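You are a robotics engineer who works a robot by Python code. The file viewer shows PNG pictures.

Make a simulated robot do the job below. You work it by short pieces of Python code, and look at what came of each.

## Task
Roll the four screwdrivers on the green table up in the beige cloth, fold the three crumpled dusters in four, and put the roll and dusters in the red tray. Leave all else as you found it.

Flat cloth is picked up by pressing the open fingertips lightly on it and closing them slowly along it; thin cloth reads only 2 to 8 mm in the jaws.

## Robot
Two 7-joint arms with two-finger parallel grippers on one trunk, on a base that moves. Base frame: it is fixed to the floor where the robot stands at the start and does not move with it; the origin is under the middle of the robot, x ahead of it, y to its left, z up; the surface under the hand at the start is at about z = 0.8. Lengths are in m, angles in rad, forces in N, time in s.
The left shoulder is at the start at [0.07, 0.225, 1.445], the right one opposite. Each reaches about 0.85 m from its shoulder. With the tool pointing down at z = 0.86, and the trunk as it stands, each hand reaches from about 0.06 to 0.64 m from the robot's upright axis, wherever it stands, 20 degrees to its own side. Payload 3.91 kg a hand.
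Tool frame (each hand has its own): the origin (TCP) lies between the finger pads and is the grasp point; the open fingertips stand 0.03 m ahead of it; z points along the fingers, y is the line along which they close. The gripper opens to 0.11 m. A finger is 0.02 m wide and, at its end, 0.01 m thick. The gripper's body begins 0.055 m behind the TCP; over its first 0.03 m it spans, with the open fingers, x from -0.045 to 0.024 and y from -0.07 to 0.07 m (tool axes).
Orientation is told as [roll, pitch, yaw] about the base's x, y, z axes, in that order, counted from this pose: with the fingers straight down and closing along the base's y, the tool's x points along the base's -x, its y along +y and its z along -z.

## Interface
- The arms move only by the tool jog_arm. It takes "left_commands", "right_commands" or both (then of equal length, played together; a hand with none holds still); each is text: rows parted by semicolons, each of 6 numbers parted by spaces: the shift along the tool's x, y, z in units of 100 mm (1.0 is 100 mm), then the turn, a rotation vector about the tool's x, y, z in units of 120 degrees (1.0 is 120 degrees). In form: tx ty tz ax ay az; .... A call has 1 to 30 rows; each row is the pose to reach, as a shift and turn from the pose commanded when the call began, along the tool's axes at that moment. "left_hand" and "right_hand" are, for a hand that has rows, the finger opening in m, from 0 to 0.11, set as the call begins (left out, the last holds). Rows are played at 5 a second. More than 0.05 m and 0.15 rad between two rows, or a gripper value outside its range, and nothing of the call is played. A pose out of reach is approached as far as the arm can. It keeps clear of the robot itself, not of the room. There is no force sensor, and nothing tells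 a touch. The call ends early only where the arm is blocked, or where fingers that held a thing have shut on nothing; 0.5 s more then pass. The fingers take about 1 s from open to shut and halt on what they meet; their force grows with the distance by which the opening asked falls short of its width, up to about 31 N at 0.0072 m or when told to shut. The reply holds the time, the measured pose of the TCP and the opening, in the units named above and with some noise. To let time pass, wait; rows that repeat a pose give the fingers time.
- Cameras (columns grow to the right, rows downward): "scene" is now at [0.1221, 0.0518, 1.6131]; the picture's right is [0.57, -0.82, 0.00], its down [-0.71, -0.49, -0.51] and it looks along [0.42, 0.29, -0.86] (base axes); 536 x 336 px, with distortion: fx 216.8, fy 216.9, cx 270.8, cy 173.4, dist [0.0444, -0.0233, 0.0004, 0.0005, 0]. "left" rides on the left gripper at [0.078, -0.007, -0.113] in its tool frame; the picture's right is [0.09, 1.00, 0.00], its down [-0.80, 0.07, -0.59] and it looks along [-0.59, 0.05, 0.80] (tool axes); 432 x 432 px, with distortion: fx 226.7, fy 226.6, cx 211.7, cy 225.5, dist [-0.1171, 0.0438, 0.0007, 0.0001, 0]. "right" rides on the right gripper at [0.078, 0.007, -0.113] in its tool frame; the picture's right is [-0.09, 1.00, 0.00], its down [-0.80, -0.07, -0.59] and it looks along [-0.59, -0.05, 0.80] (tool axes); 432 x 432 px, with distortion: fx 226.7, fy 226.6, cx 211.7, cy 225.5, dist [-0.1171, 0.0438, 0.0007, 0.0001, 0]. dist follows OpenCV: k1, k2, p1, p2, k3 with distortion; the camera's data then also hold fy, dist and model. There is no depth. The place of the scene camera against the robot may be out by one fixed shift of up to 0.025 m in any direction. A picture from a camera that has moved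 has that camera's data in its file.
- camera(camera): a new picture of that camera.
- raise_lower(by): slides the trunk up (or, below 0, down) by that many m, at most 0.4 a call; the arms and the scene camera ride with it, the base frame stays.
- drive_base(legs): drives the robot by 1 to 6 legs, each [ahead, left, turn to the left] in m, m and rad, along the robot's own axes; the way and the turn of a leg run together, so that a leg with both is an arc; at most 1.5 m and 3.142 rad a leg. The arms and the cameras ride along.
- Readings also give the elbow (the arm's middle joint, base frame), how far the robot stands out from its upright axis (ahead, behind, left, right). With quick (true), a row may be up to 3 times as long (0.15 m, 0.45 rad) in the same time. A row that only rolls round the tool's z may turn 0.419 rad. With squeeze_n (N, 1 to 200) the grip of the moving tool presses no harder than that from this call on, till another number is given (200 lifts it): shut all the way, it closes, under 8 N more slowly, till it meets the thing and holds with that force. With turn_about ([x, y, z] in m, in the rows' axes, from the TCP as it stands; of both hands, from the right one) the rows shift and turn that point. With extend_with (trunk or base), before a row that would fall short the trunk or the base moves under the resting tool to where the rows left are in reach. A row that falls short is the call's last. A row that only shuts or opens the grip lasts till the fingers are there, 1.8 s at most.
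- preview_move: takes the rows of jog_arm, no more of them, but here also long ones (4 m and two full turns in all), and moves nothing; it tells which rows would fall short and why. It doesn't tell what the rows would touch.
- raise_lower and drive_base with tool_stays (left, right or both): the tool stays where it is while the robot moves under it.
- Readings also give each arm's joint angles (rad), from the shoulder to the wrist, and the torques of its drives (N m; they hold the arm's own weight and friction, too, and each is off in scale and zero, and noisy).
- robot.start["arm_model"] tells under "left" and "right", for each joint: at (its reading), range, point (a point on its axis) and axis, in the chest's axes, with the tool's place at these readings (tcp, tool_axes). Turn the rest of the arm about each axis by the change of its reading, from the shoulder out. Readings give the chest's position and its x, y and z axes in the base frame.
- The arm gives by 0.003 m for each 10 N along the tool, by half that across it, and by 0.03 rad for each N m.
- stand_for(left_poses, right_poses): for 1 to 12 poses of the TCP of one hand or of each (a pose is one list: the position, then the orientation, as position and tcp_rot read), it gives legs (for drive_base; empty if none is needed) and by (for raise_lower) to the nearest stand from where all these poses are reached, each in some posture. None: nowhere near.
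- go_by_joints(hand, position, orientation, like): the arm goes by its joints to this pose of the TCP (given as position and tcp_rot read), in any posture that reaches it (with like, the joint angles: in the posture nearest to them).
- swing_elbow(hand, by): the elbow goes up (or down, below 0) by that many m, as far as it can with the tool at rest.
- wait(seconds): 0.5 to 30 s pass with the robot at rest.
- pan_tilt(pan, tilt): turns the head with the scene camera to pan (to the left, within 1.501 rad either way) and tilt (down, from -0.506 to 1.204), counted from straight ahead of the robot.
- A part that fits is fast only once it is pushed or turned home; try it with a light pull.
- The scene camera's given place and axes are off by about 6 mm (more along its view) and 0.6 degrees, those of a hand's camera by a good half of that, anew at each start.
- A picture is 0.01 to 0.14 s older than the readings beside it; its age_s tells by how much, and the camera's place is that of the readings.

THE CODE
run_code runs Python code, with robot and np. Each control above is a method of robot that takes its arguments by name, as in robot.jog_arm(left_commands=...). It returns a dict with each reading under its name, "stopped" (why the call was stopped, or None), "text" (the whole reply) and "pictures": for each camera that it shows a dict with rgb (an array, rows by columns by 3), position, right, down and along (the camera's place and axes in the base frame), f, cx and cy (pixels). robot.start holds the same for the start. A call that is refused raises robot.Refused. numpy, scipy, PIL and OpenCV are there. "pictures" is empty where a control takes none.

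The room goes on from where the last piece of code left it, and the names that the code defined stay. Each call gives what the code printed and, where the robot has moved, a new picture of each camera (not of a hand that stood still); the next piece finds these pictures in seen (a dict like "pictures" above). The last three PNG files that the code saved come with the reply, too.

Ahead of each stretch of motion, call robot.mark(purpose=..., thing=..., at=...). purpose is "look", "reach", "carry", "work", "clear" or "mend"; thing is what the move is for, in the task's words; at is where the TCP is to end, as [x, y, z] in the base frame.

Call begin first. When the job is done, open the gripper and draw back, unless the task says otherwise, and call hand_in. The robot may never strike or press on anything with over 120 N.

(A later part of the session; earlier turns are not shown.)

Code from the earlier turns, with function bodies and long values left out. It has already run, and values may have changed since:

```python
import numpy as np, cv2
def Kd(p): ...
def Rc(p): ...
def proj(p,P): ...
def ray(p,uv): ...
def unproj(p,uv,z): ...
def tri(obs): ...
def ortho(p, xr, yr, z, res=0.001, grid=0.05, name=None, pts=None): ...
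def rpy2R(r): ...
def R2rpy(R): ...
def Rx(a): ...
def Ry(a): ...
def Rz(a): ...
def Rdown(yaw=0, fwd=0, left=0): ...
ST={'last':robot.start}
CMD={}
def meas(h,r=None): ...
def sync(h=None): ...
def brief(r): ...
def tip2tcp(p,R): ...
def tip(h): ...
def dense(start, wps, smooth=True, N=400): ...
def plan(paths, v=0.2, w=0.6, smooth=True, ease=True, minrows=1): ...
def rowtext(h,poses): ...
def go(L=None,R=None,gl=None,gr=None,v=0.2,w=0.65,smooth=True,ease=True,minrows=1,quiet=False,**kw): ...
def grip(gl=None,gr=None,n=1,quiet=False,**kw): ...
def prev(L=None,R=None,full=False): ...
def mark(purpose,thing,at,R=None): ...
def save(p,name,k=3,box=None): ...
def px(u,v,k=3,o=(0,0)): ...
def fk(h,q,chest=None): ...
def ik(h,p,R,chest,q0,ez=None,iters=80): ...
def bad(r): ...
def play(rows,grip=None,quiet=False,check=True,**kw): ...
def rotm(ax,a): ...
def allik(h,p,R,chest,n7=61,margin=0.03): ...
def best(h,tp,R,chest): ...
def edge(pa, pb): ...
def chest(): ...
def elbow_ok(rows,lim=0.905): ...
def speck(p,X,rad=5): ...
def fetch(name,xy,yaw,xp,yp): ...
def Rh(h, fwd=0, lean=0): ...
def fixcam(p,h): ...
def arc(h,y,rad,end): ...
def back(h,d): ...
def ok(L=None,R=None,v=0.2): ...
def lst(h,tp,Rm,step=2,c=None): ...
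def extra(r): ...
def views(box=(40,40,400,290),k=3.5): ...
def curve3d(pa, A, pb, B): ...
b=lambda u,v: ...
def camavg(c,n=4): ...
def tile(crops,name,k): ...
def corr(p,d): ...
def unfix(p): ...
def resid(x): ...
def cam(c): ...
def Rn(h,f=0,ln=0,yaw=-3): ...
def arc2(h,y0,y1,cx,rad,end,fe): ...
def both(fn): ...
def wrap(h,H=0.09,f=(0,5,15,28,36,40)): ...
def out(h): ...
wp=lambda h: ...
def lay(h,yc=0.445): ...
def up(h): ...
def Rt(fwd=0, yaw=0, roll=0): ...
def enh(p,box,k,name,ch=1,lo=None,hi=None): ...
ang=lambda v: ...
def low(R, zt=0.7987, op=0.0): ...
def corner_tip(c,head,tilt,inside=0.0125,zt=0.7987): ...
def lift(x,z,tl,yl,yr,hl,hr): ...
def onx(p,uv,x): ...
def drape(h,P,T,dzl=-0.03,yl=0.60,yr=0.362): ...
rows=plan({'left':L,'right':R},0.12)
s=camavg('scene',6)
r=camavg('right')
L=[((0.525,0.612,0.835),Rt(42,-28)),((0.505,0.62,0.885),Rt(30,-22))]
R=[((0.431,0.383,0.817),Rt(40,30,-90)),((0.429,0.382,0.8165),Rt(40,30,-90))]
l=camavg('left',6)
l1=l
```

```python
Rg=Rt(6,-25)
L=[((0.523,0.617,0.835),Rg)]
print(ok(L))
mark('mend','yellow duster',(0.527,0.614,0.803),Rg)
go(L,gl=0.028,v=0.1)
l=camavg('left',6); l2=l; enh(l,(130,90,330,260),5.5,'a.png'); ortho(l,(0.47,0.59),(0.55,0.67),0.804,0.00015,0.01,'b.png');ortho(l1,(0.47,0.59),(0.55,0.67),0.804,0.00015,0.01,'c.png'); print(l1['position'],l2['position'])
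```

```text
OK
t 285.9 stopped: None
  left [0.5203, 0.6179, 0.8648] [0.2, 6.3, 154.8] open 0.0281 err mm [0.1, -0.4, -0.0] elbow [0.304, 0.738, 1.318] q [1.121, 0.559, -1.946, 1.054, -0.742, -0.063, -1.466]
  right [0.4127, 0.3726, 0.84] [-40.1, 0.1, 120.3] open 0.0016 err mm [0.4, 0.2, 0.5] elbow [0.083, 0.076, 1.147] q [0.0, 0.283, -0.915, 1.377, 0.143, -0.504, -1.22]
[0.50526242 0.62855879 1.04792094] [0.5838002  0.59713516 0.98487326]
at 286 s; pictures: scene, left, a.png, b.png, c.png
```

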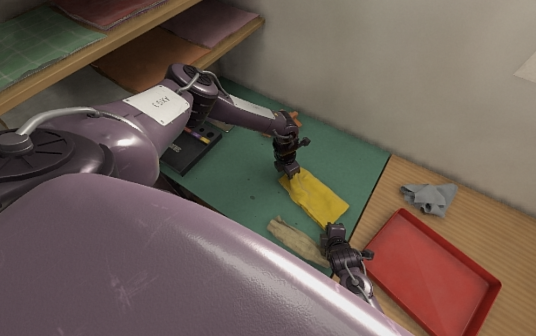

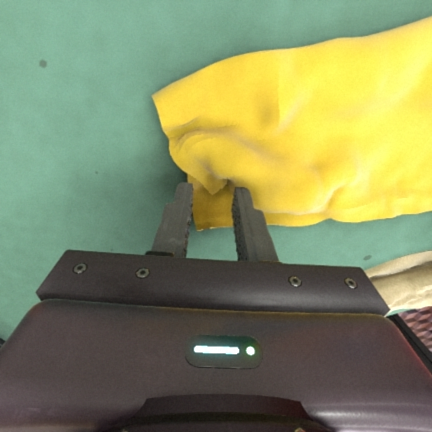

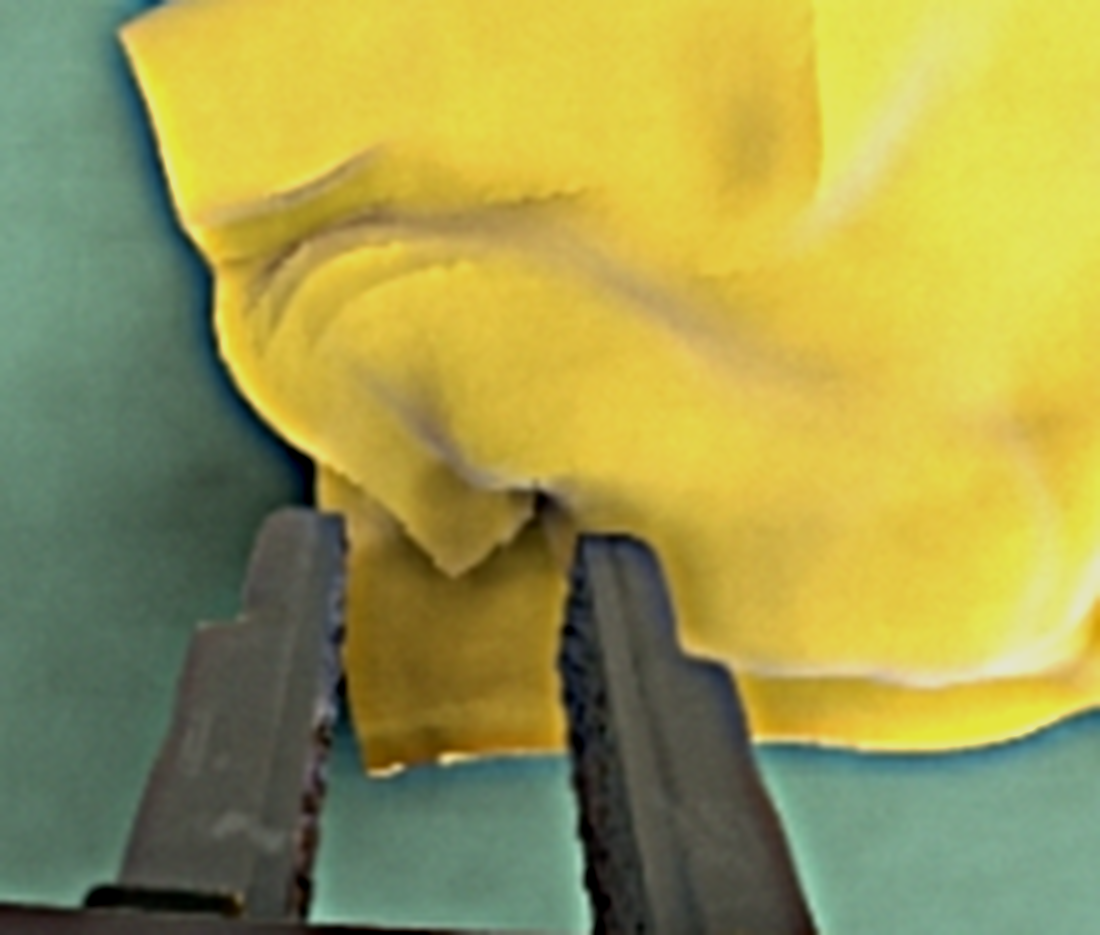

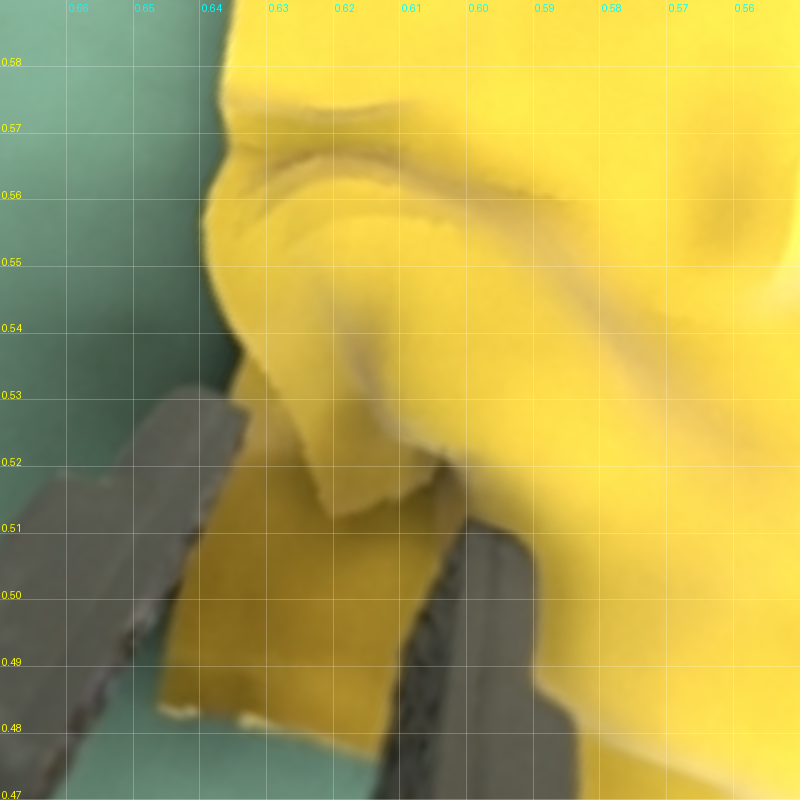

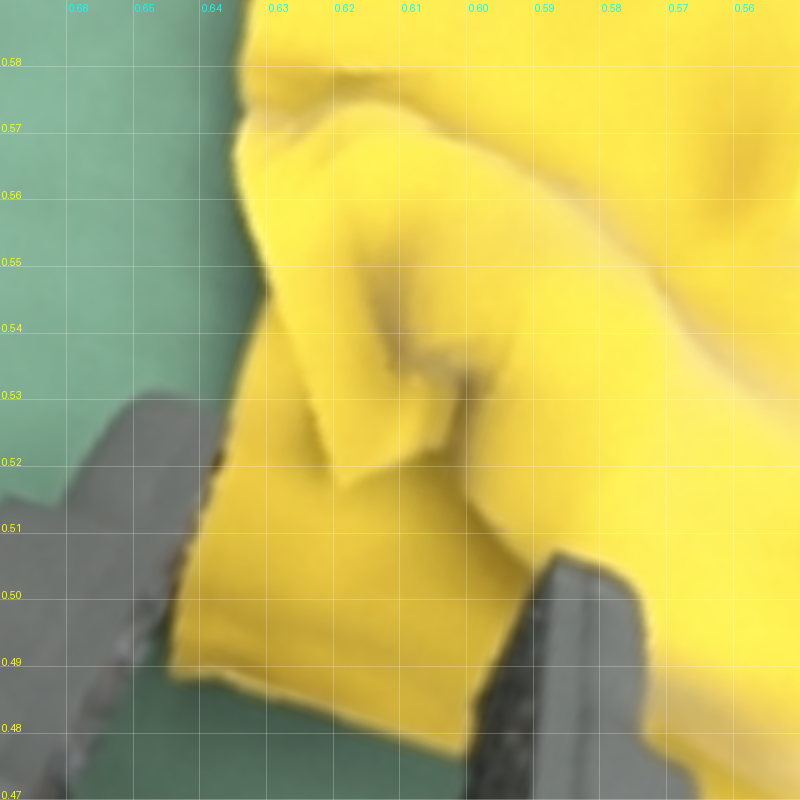

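```python
Rg=Rt(2,-22,90); p=np.array([0.5225,0.6168,0.8042])
L=[(p+[0,0,0.033],Rt(3,-22,70)),(p+[-0.001,0,0.02],Rg),(p,Rg)]
print(ok(L))
mark('mend','yellow duster',p,Rg)
go(L,gl=0.03,v=0.08,w=0.7)
l=camavg('left',6); enh(l,(130,100,300,250),6,'a.png')
```

```text
OK
t 289.9 stopped: None
  left [0.522, 0.6167, 0.8345] [2.2, -0.1, -112.1] open 0.0311 err mm [0.5, -0.5, 0.3] elbow [0.288, 0.704, 1.263] q [0.888, 0.438, -1.492, 0.749, -0.916, -0.232, -0.188]
  right [0.4129, 0.3726, 0.8399] [-40.1, 0.1, 120.3] open 0.0016 err mm [0.6, 0.2, 0.4] elbow [0.082, 0.076, 1.146] q [-0.002, 0.284, -0.913, 1.381, 0.141, -0.508, -1.22]
at 290 s; pictures: scene, left, a.png
```

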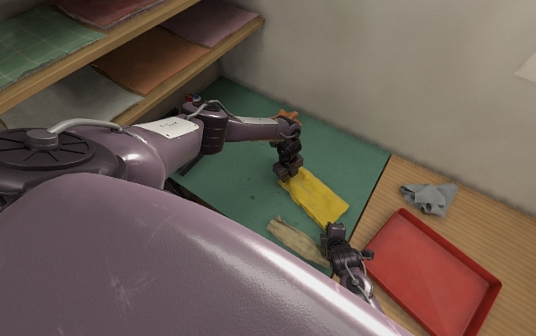

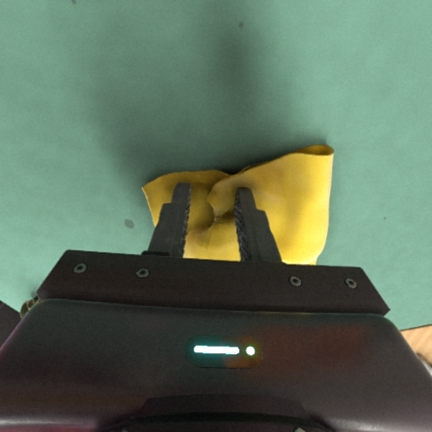

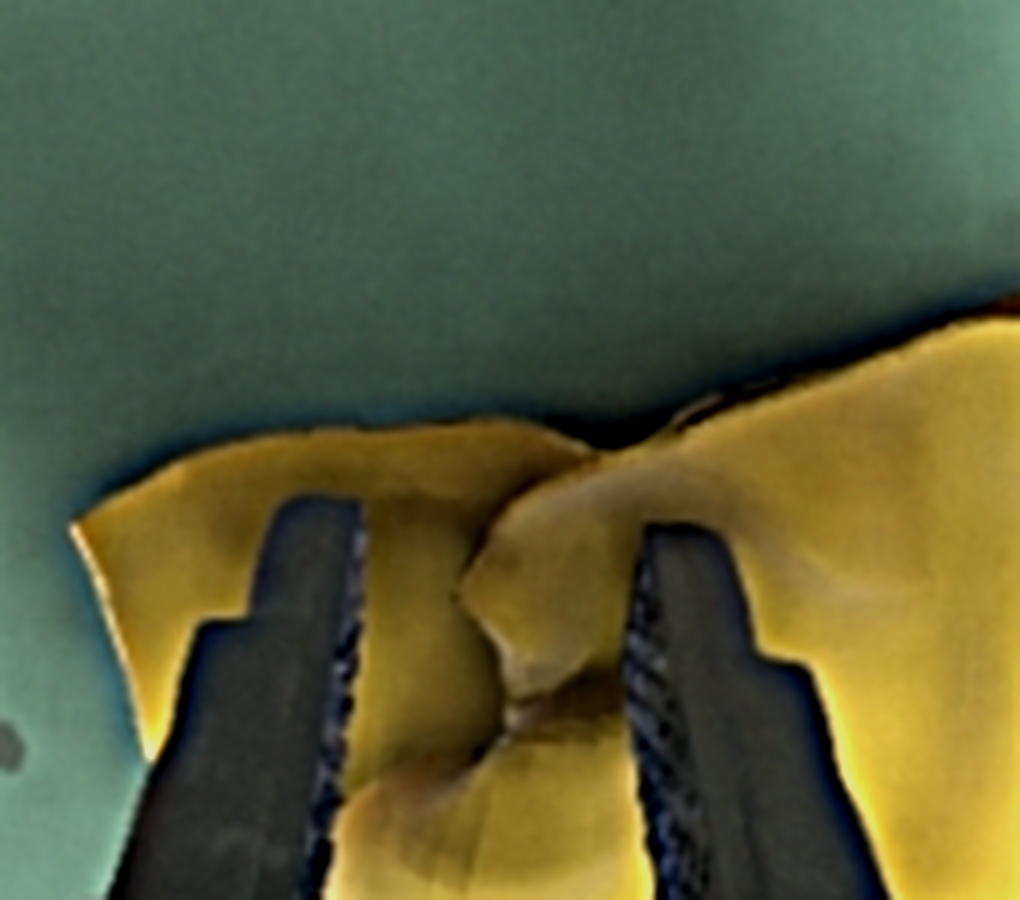

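```python
mark('mend','yellow duster',tip('left'),CMD['left'][1])
r=grip(0.0,None,squeeze_n=7)
l=camavg('left',6); enh(l,(130,100,300,250),6,'a.png')
if ST['last']['left_opening']>0.0008:
    go([((0.525,0.618,0.835),Rt(6,-24,90))],gl=0.0,squeeze_n=16,v=0.06)
    l=camavg('left',6); enh(l,(110,80,350,260),4.5,'b.png')
```

```text
t 292.3 stopped: None
  left [0.5218, 0.6162, 0.8352] [2.4, -0.1, -112.2] open 0.0099 err mm [0.3, -1.0, 1.0] elbow [0.288, 0.705, 1.263] q [0.888, 0.442, -1.491, 0.756, -0.913, -0.234, -0.188]
  right [0.4128, 0.3724, 0.84] [-40.1, 0.1, 120.3] open 0.0016 err mm [0.5, 0.0, 0.5] elbow [0.083, 0.076, 1.146] q [0.0, 0.284, -0.913, 1.381, 0.141, -0.508, -1.22]
t 294.0 stopped: None
  left [0.5224, 0.619, 0.8645] [6.0, -0.4, -114.1] open 0.0023 err mm [0.3, -0.3, -0.3] elbow [0.275, 0.744, 1.277] q [0.894, 0.583, -1.466, 0.99, -0.904, -0.278, -0.162]
  right [0.4129, 0.3728, 0.84] [-40.1, 0.1, 120.3] open 0.0016 err mm [0.6, 0.4, 0.5] elbow [0.082, 0.076, 1.146] q [-0.002, 0.284, -0.913, 1.381, 0.141, -0.508, -1.22]
at 294 s; pictures: scene, left, a.png, b.png
```

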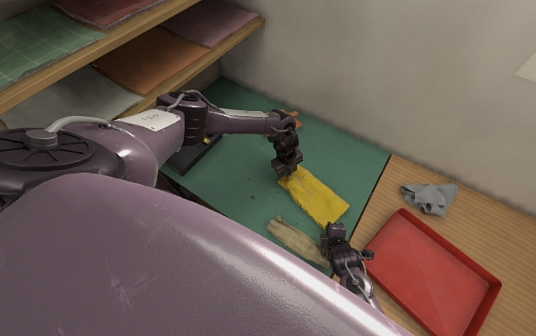

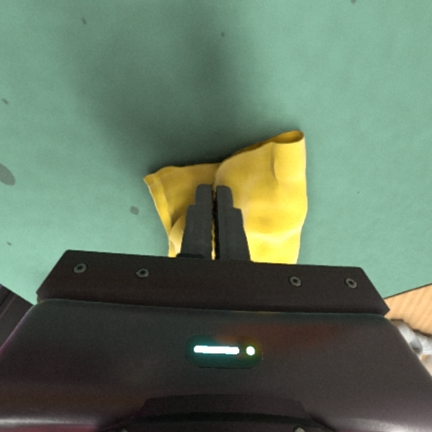

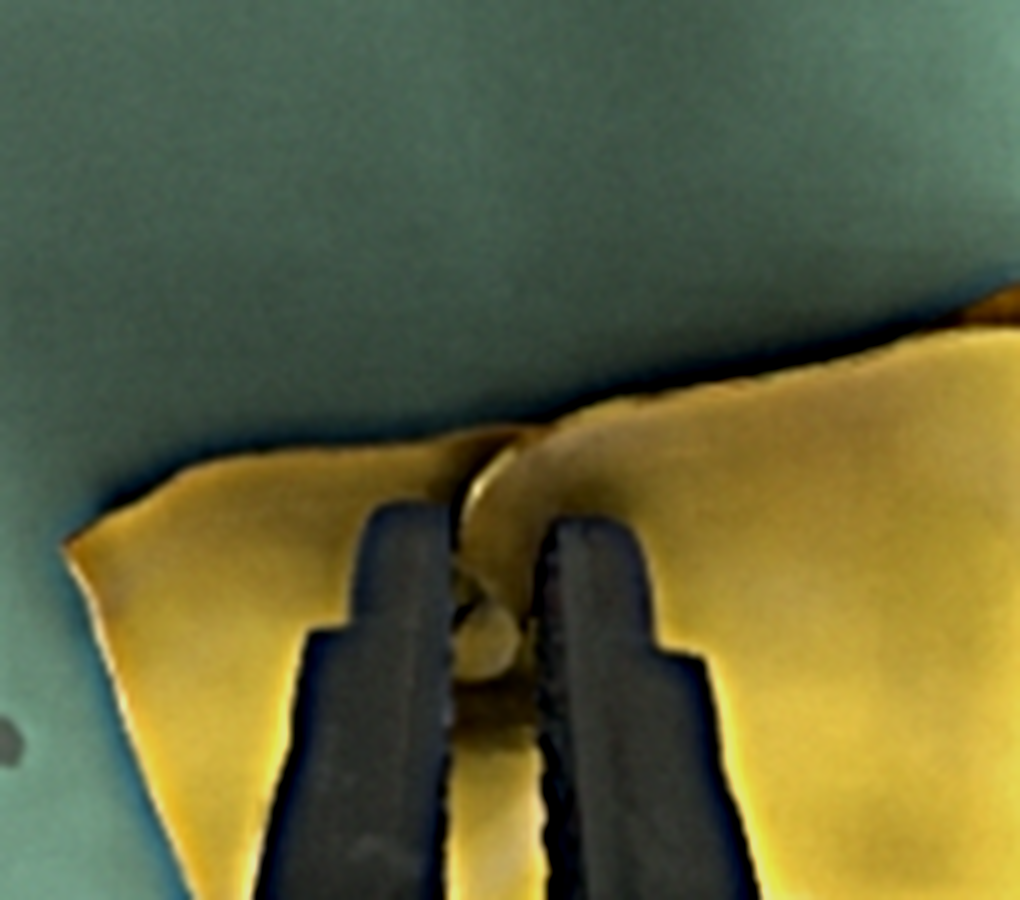

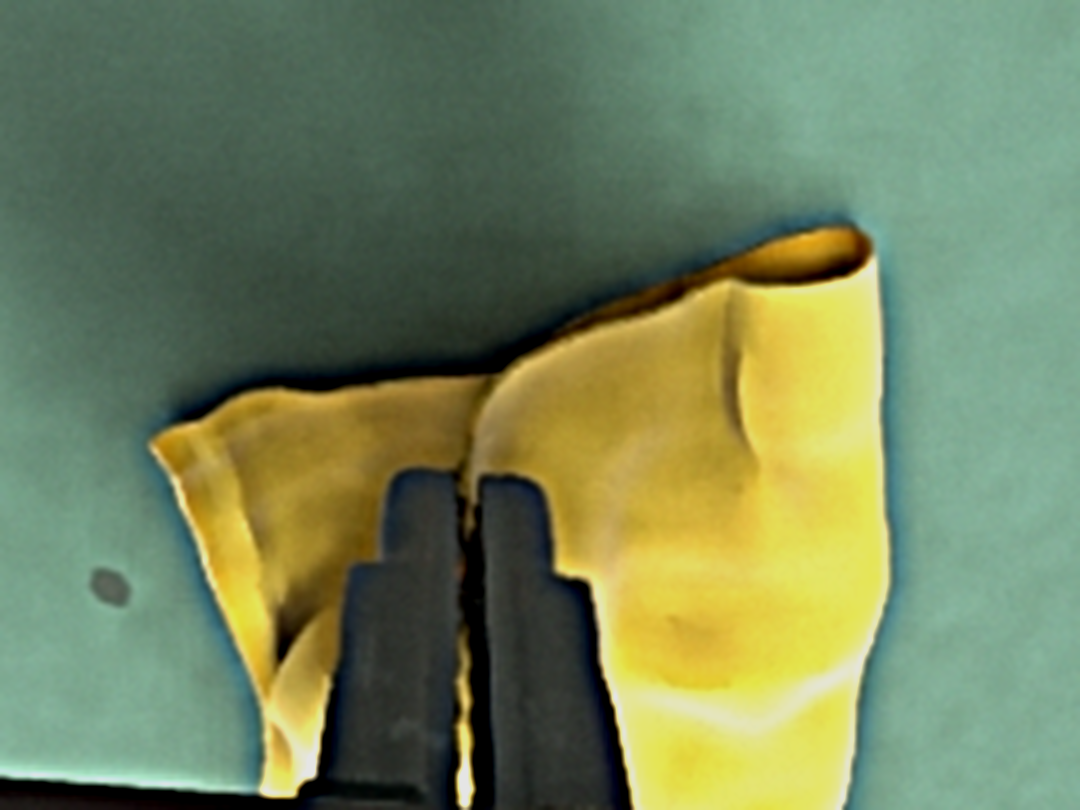

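```python
l=camavg('left',16); enh(l,(230,110,320,190),12,'a.png',); enh(l,(130,150,220,250),10,'b.png'); enh(l2,(150,105,250,175),11,'c.png')
```

```text
at 294 s; pictures: a.png, b.png, c.png
```

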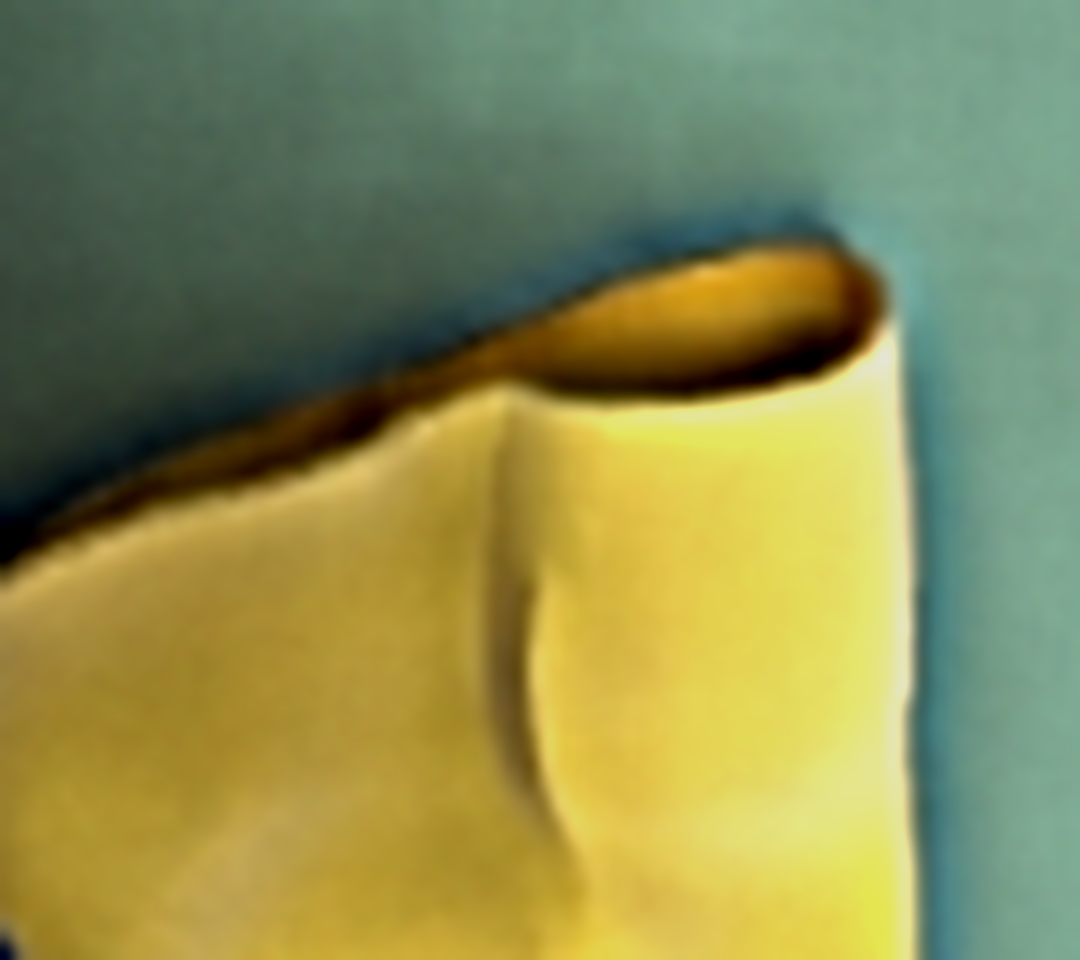

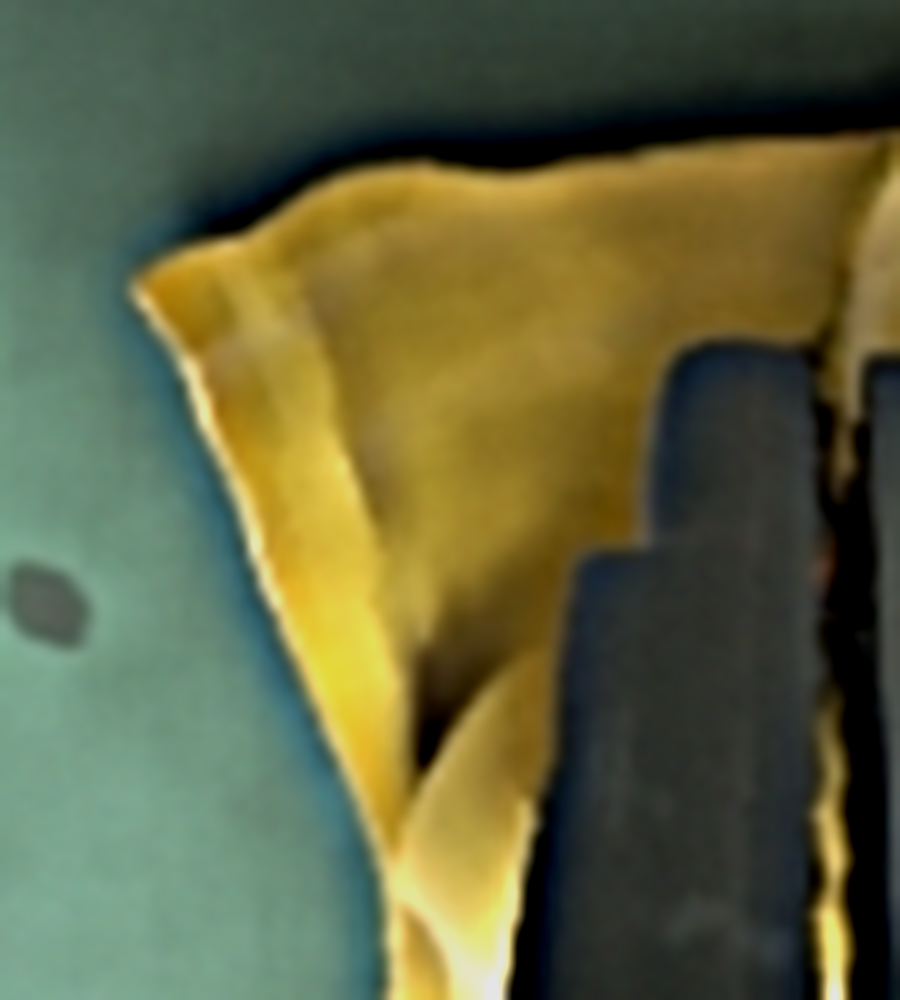

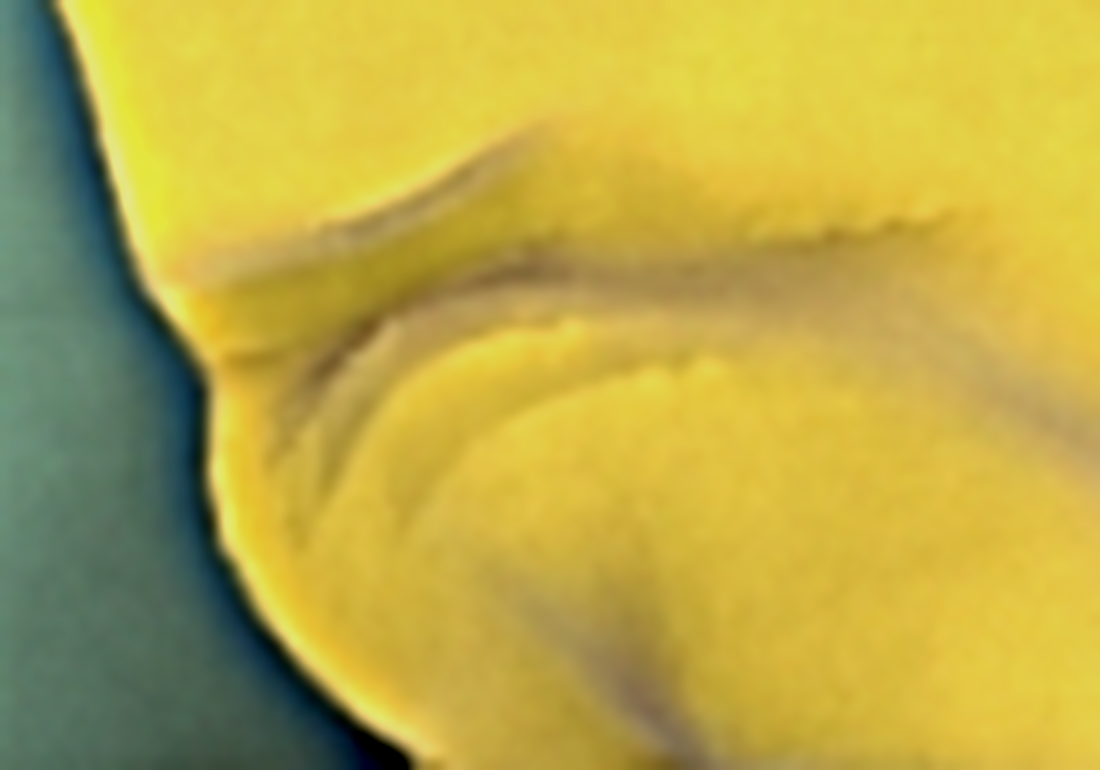

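```python
L=[((0.512,0.624,0.842),Rt(20,-36,90)),((0.499,0.628,0.832),Rt(33,-46,90)),((0.498,0.628,0.819),Rt(36,-48,90))]
rows=plan({'left':L},0.1); print(ok(L),np.round([elbow_ok([q]) for q in rows['left']],3))
mark('work','yellow duster',L[-1][0],L[-1][1])
go(L,v=0.06,w=0.5)
s=camavg('scene',6); l=camavg('left'); r=camavg('right')
ortho(s,(0.36,0.68),(0.30,0.72),0.802,0.0004,0.02,'a.png'); save(l,'b.png',3,(60,40,360,280)); save(r,'c.png',3,(60,40,360,280))
```

```text
OK [0.755 0.777 0.794 0.806 0.817 0.813 0.807]
t 296.4 stopped: None
  left [0.4859, 0.6409, 0.8428] [36.1, -0.1, -138.0] open 0.0023 err mm [-0.3, -0.2, -0.5] elbow [0.198, 0.812, 1.275] q [0.66, 0.874, -1.529, 1.182, -0.227, 0.148, -0.686]
  right [0.4129, 0.3728, 0.84] [-40.1, 0.1, 120.3] open 0.0016 err mm [0.6, 0.4, 0.5] elbow [0.083, 0.076, 1.146] q [0.0, 0.284, -0.913, 1.381, 0.14, -0.508, -1.218]
at 296 s; pictures: scene, left, a.png, b.png, c.png
```

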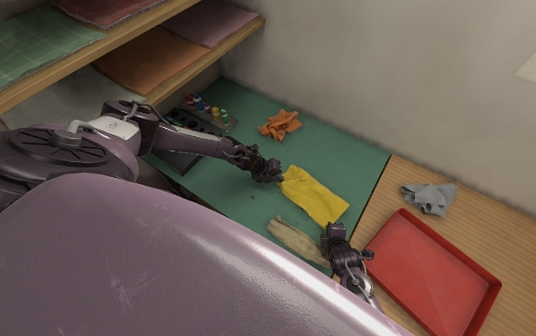

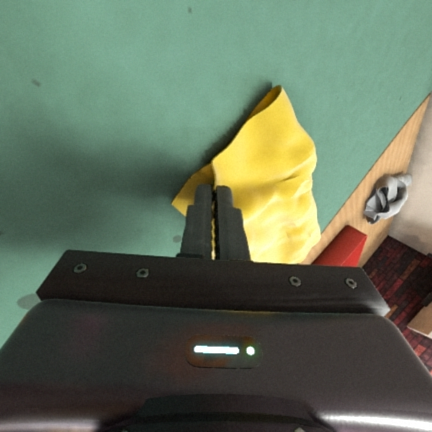

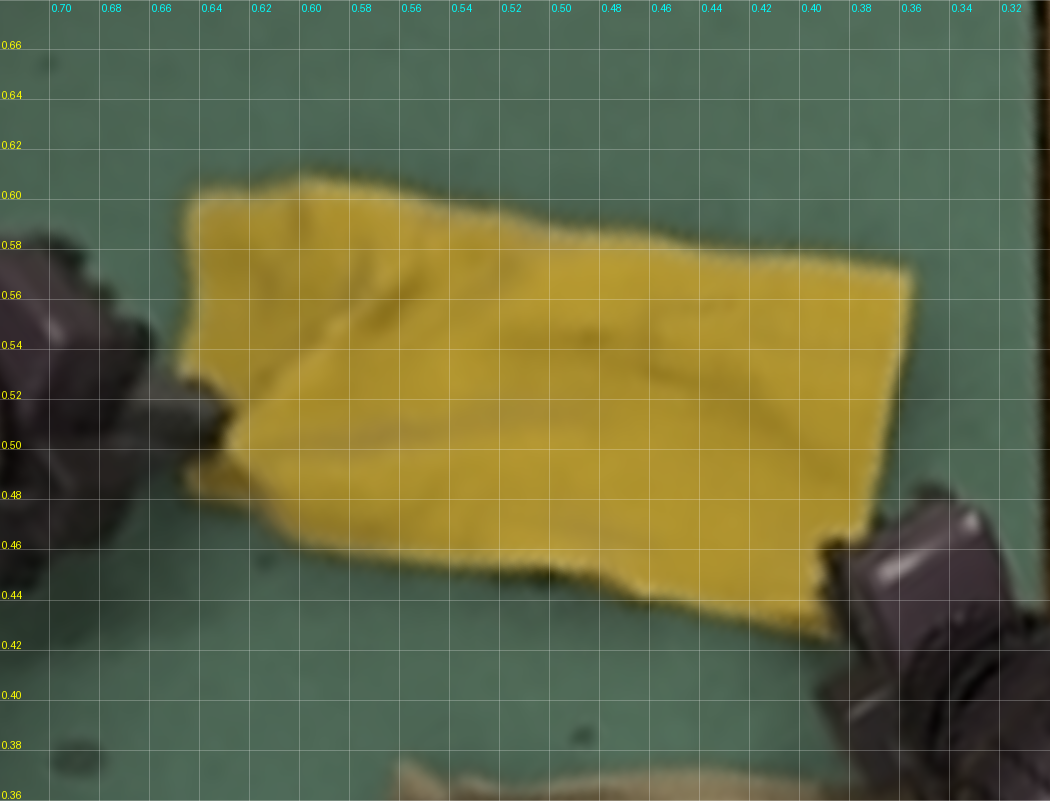

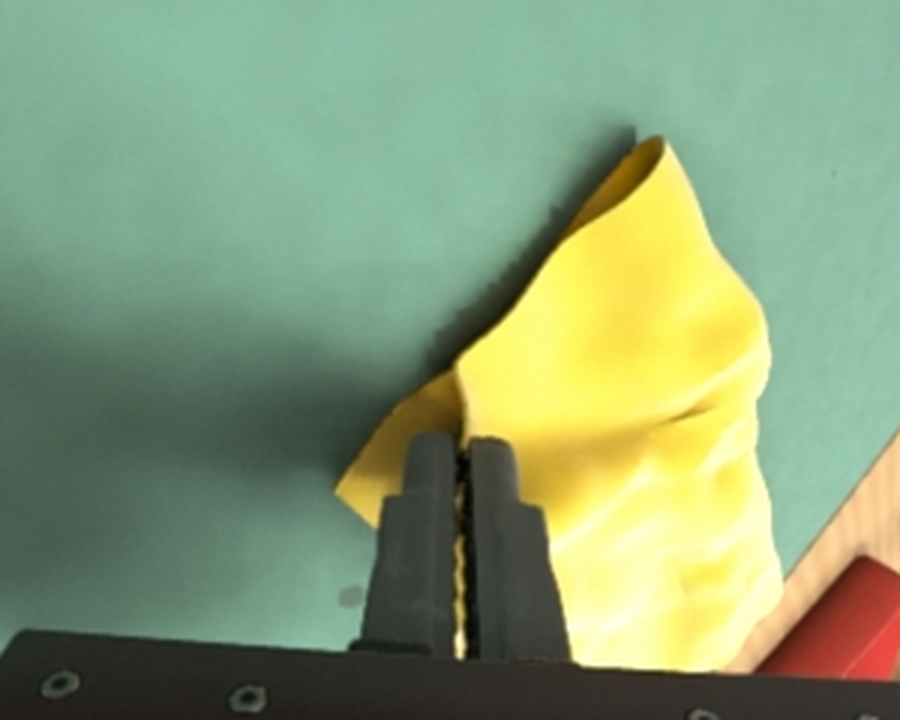

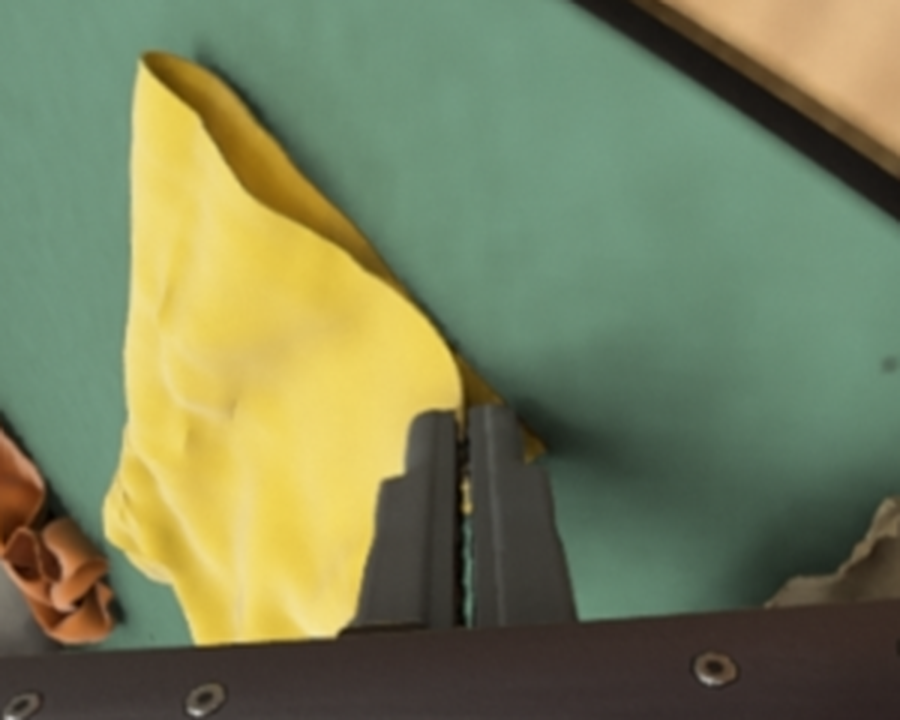

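```python
def slip(h,d=0.022):
    R=CMD[h][1]; z=R[:,2]; hz=np.array([z[0],z[1],0]); hz/=np.linalg.norm(hz)
    return tip(h)-hz*d+[0,0,0.005]
pl,pr=slip('left'),slip('right')
L=[(pl,CMD['left'][1]),(pl+[-0.003,0.003,0.03],Rt(30,-45,85)),((0.495,0.55,0.905),Rt(8,-20,45)),((0.49,0.42,0.885),Rt(0,-10,0))]
R=[(pr,CMD['right'][1]),(pr+[-0.003,-0.003,0.03],Rt(38,30,-90)),((0.385,0.26,0.92),Rt(30,20,-90)),((0.37,0.17,0.95),Rt(25,10,-90))]
rows=plan({'left':L,'right':R},0.1); print(ok(L,R),np.round(max([elbow_ok([q]) for q in rows['left']]),3))
mark('clear','yellow duster',L[1][0],L[1][1])
grip(0.017,0.017,quiet=True)
go(L[:2],R[:2],v=0.1,quiet=True)
mark('reach','yellow duster',L[-1][0],L[-1][1])
go(L[2:],R[2:],gl=0.034,v=0.2,w=0.7)
s=camavg('scene',6); l=camavg('left',6); l1=l
ortho(s,(0.36,0.68),(0.30,0.72),0.802,0.0004,0.02,'a.png'); ortho(l,(0.36,0.68),(0.30,0.72),0.802,0.0004,0.02,'b.png')
```

```text
OK 0.837
t 302.3 stopped: None
  left [0.4897, 0.4196, 0.9152] [0.0, 0.2, 170.0] open 0.0343 err mm [-0.3, -0.4, 0.2] elbow [0.335, 0.633, 1.303] q [1.107, 0.19, -1.728, 1.042, -1.119, -0.274, -0.923]
  right [0.3582, 0.1675, 0.9772] [-25.2, 0.0, 100.5] open 0.0166 err mm [0.7, -0.3, 0.0] elbow [-0.027, -0.022, 1.208] q [-0.478, 0.6, -0.202, 2.135, -0.466, -1.007, -0.717]
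at 302 s; pictures: scene, right, left, a.png, b.png
```

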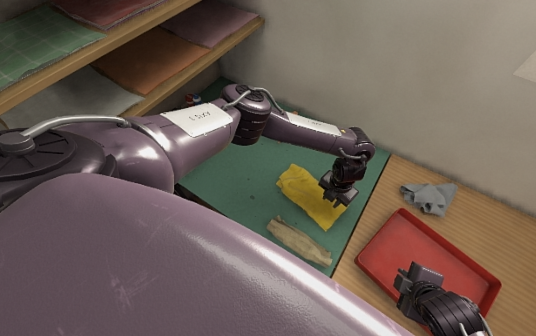

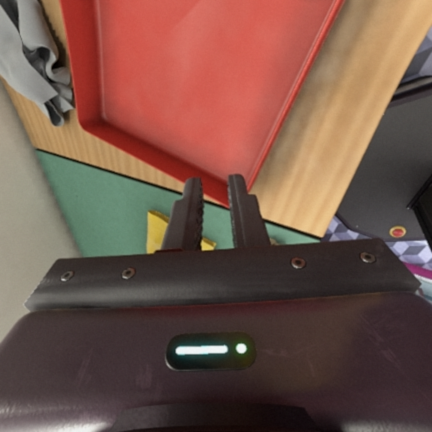

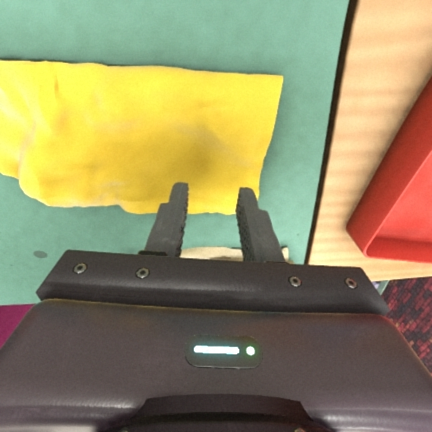

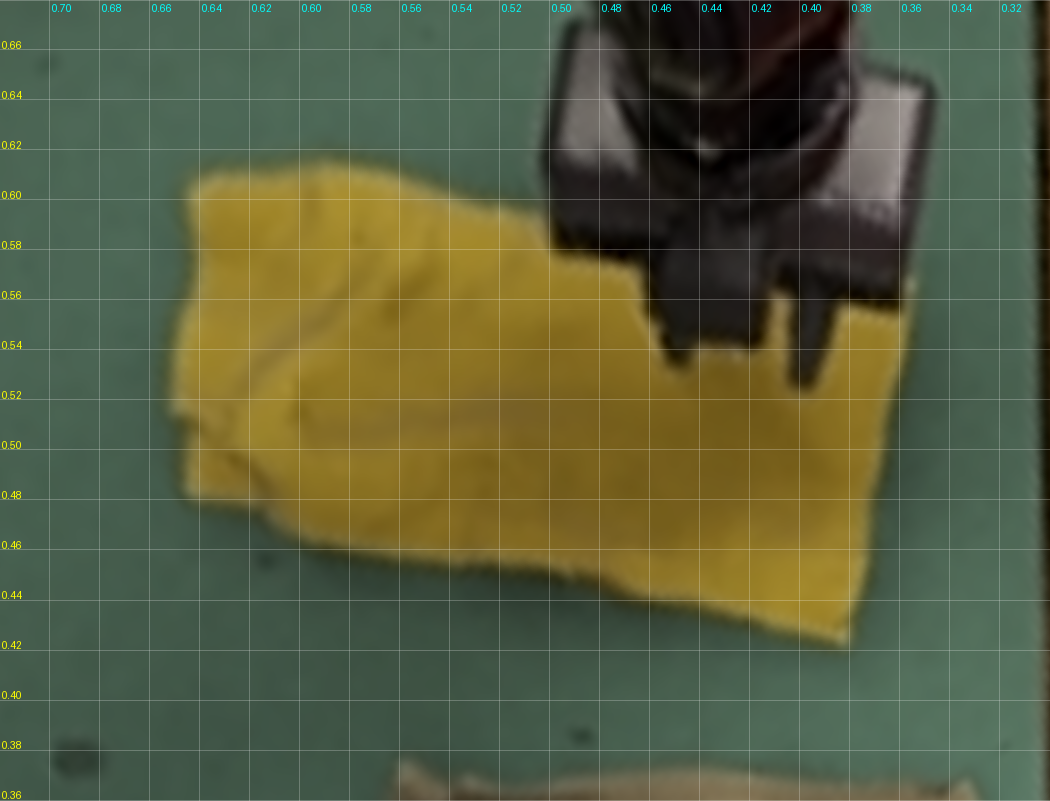

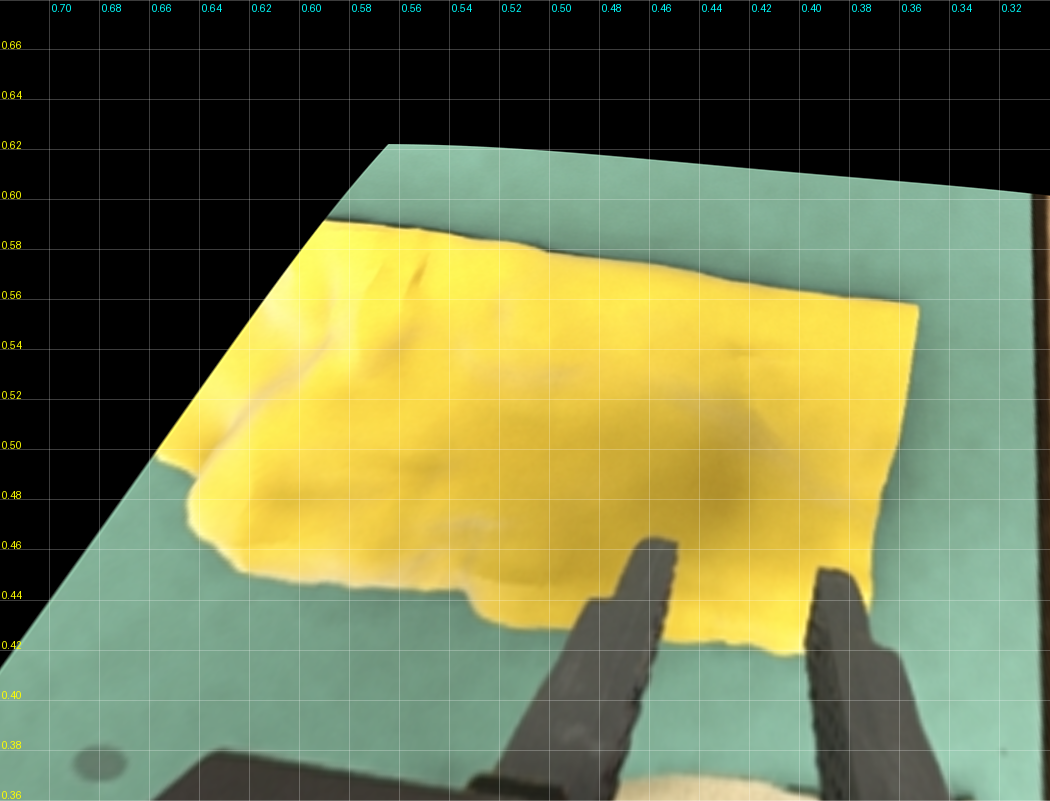

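```python
Rg=Rz(-10)@Rx(2)@Rt(0,0); p=np.array([0.4887,0.3725,0.7993])
L=[(p+[0,0.003,0.03],Rg),(p+[0,0,0.01],Rg),(p,Rg)]
print(ok(L))
mark('reach','yellow duster',p,Rg)
go(L,v=0.1)
l=camavg('left',6); enh(l,(100,60,330,260),4.5,'a.png')
```

```text
OK
t 305.2 stopped: None
  left [0.4891, 0.3704, 0.8315] [-1.8, 0.1, 169.9] open 0.0343 err mm [0.6, -1.1, 2.2] elbow [0.279, 0.539, 1.23] q [0.752, -0.127, -1.075, 0.435, -0.843, -0.77, -1.702]
  right [0.3577, 0.1669, 0.9773] [-25.2, 0.0, 100.5] open 0.0166 err mm [0.2, -0.9, 0.1] elbow [-0.027, -0.022, 1.208] q [-0.476, 0.6, -0.202, 2.135, -0.466, -1.009, -0.717]
at 305 s; pictures: scene, left, a.png
```

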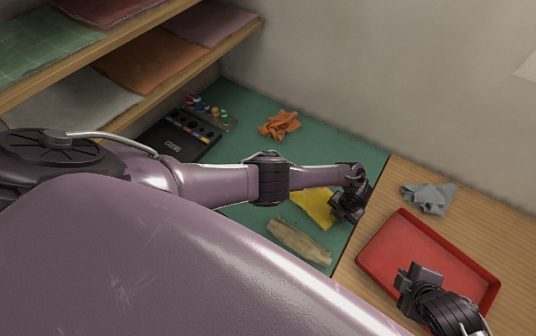

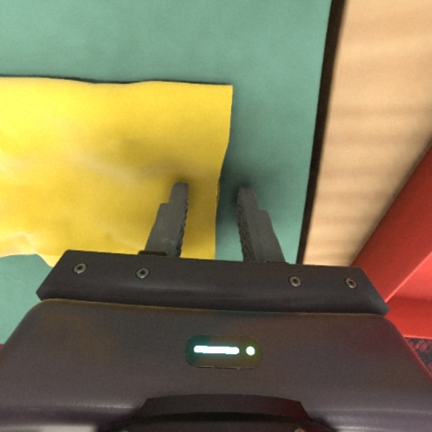

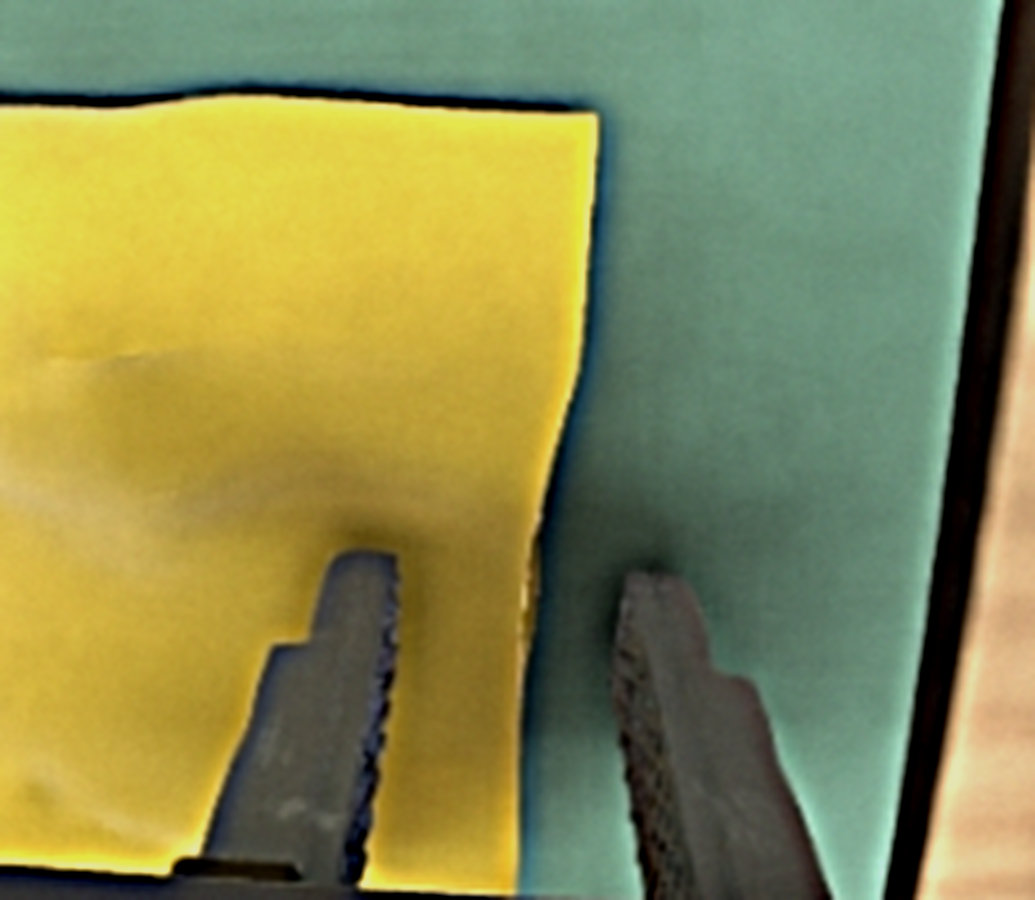

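```python
mark('work','yellow duster',tip('left'),CMD['left'][1])
r=grip(0.0,None,squeeze_n=7)
l=camavg('left',4); enh(l,(100,60,330,260),4.5,'a.png')
p0=tip('left').copy(); ax=np.array([0.0525,0.277,0]); ax/=np.linalg.norm(ax)
def Rf(t,yaw=-9): return Rz(yaw)@Rx(-t)@Rt(0,0)   # t>0: fingers point to -y
print(Rf(30)[:,2])
def fold2(p0,ax,U): return [(np.r_[(p0+ax*u)[:2],z],Rf(t)) for u,z,t in U]
L=fold2(p0,ax,[(0.006,0.822,-2),(0.04,0.875,0),(0.115,0.918,10)])
print(ok(L))
```

```text
t 307.6 stopped: None
  left [0.49, 0.3701, 0.8319] [-2.0, 0.2, 169.8] open 0.0124 err mm [1.5, -1.4, 2.6] elbow [0.279, 0.539, 1.23] q [0.754, -0.129, -1.08, 0.433, -0.841, -0.77, -1.7]
  right [0.3581, 0.1669, 0.9772] [-25.2, 0.0, 100.4] open 0.0166 err mm [0.6, -0.9, 0.0] elbow [-0.027, -0.021, 1.208] q [-0.476, 0.6, -0.202, 2.133, -0.468, -1.009, -0.717]
[-0.07821723 -0.49384417 -0.8660254 ]
OK
at 308 s; pictures: scene, left, a.png
```

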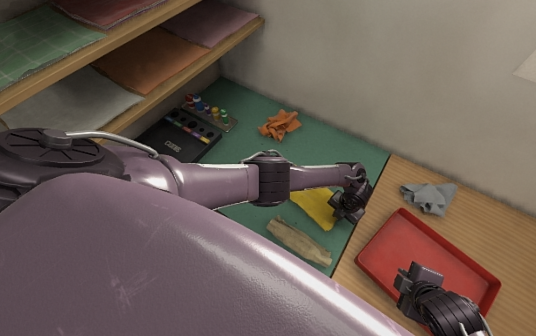

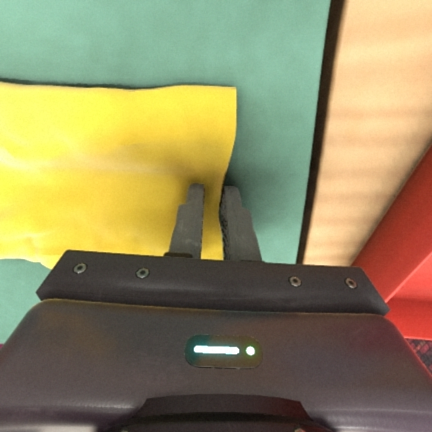

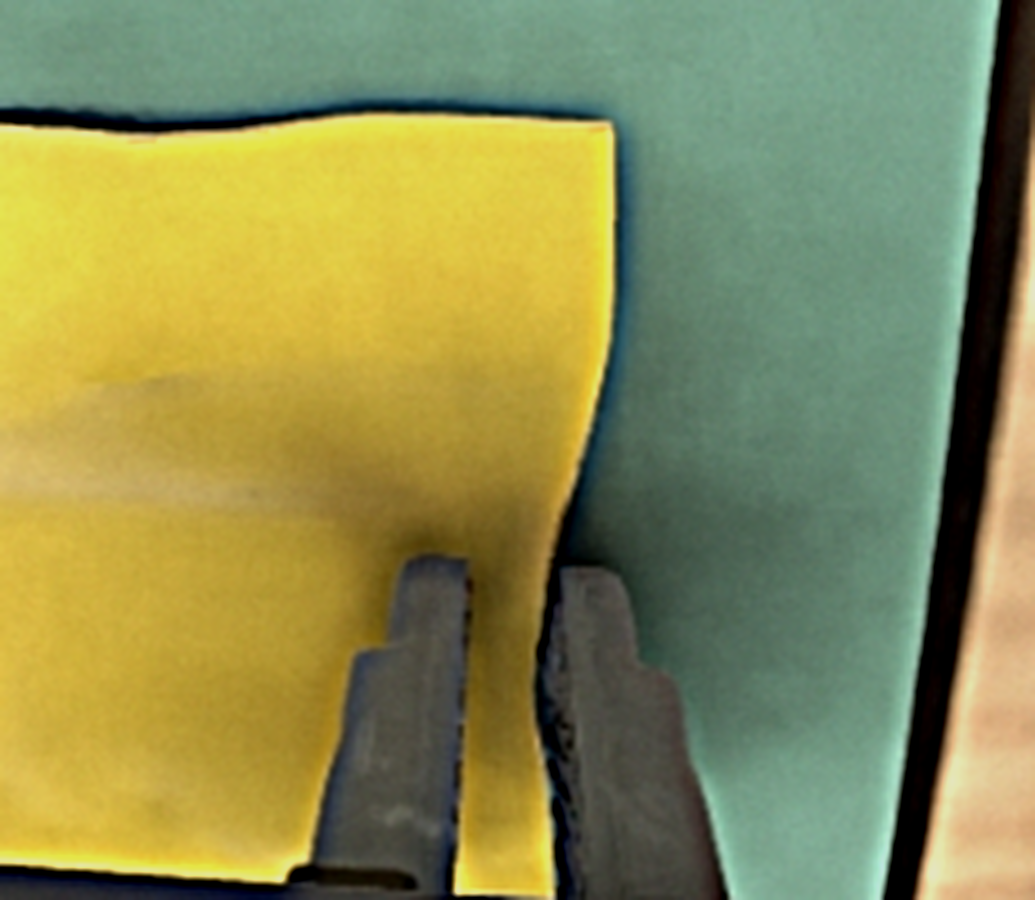

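```python
r=grip(0.0,None,squeeze_n=16)
l=camavg('left',4); enh(l,(100,60,330,260),4.5,'a.png')
```

```text
t 307.8 stopped: None
  left [0.49, 0.3701, 0.8323] [-2.0, 0.3, 169.8] open 0.0103 err mm [1.5, -1.4, 3.0] elbow [0.279, 0.539, 1.23] q [0.754, -0.129, -1.08, 0.435, -0.843, -0.771, -1.698]
  right [0.3579, 0.1671, 0.9773] [-25.2, 0.0, 100.5] open 0.0166 err mm [0.4, -0.7, 0.1] elbow [-0.026, -0.021, 1.208] q [-0.476, 0.6, -0.202, 2.135, -0.468, -1.009, -0.717]
at 308 s; pictures: scene, a.png
```

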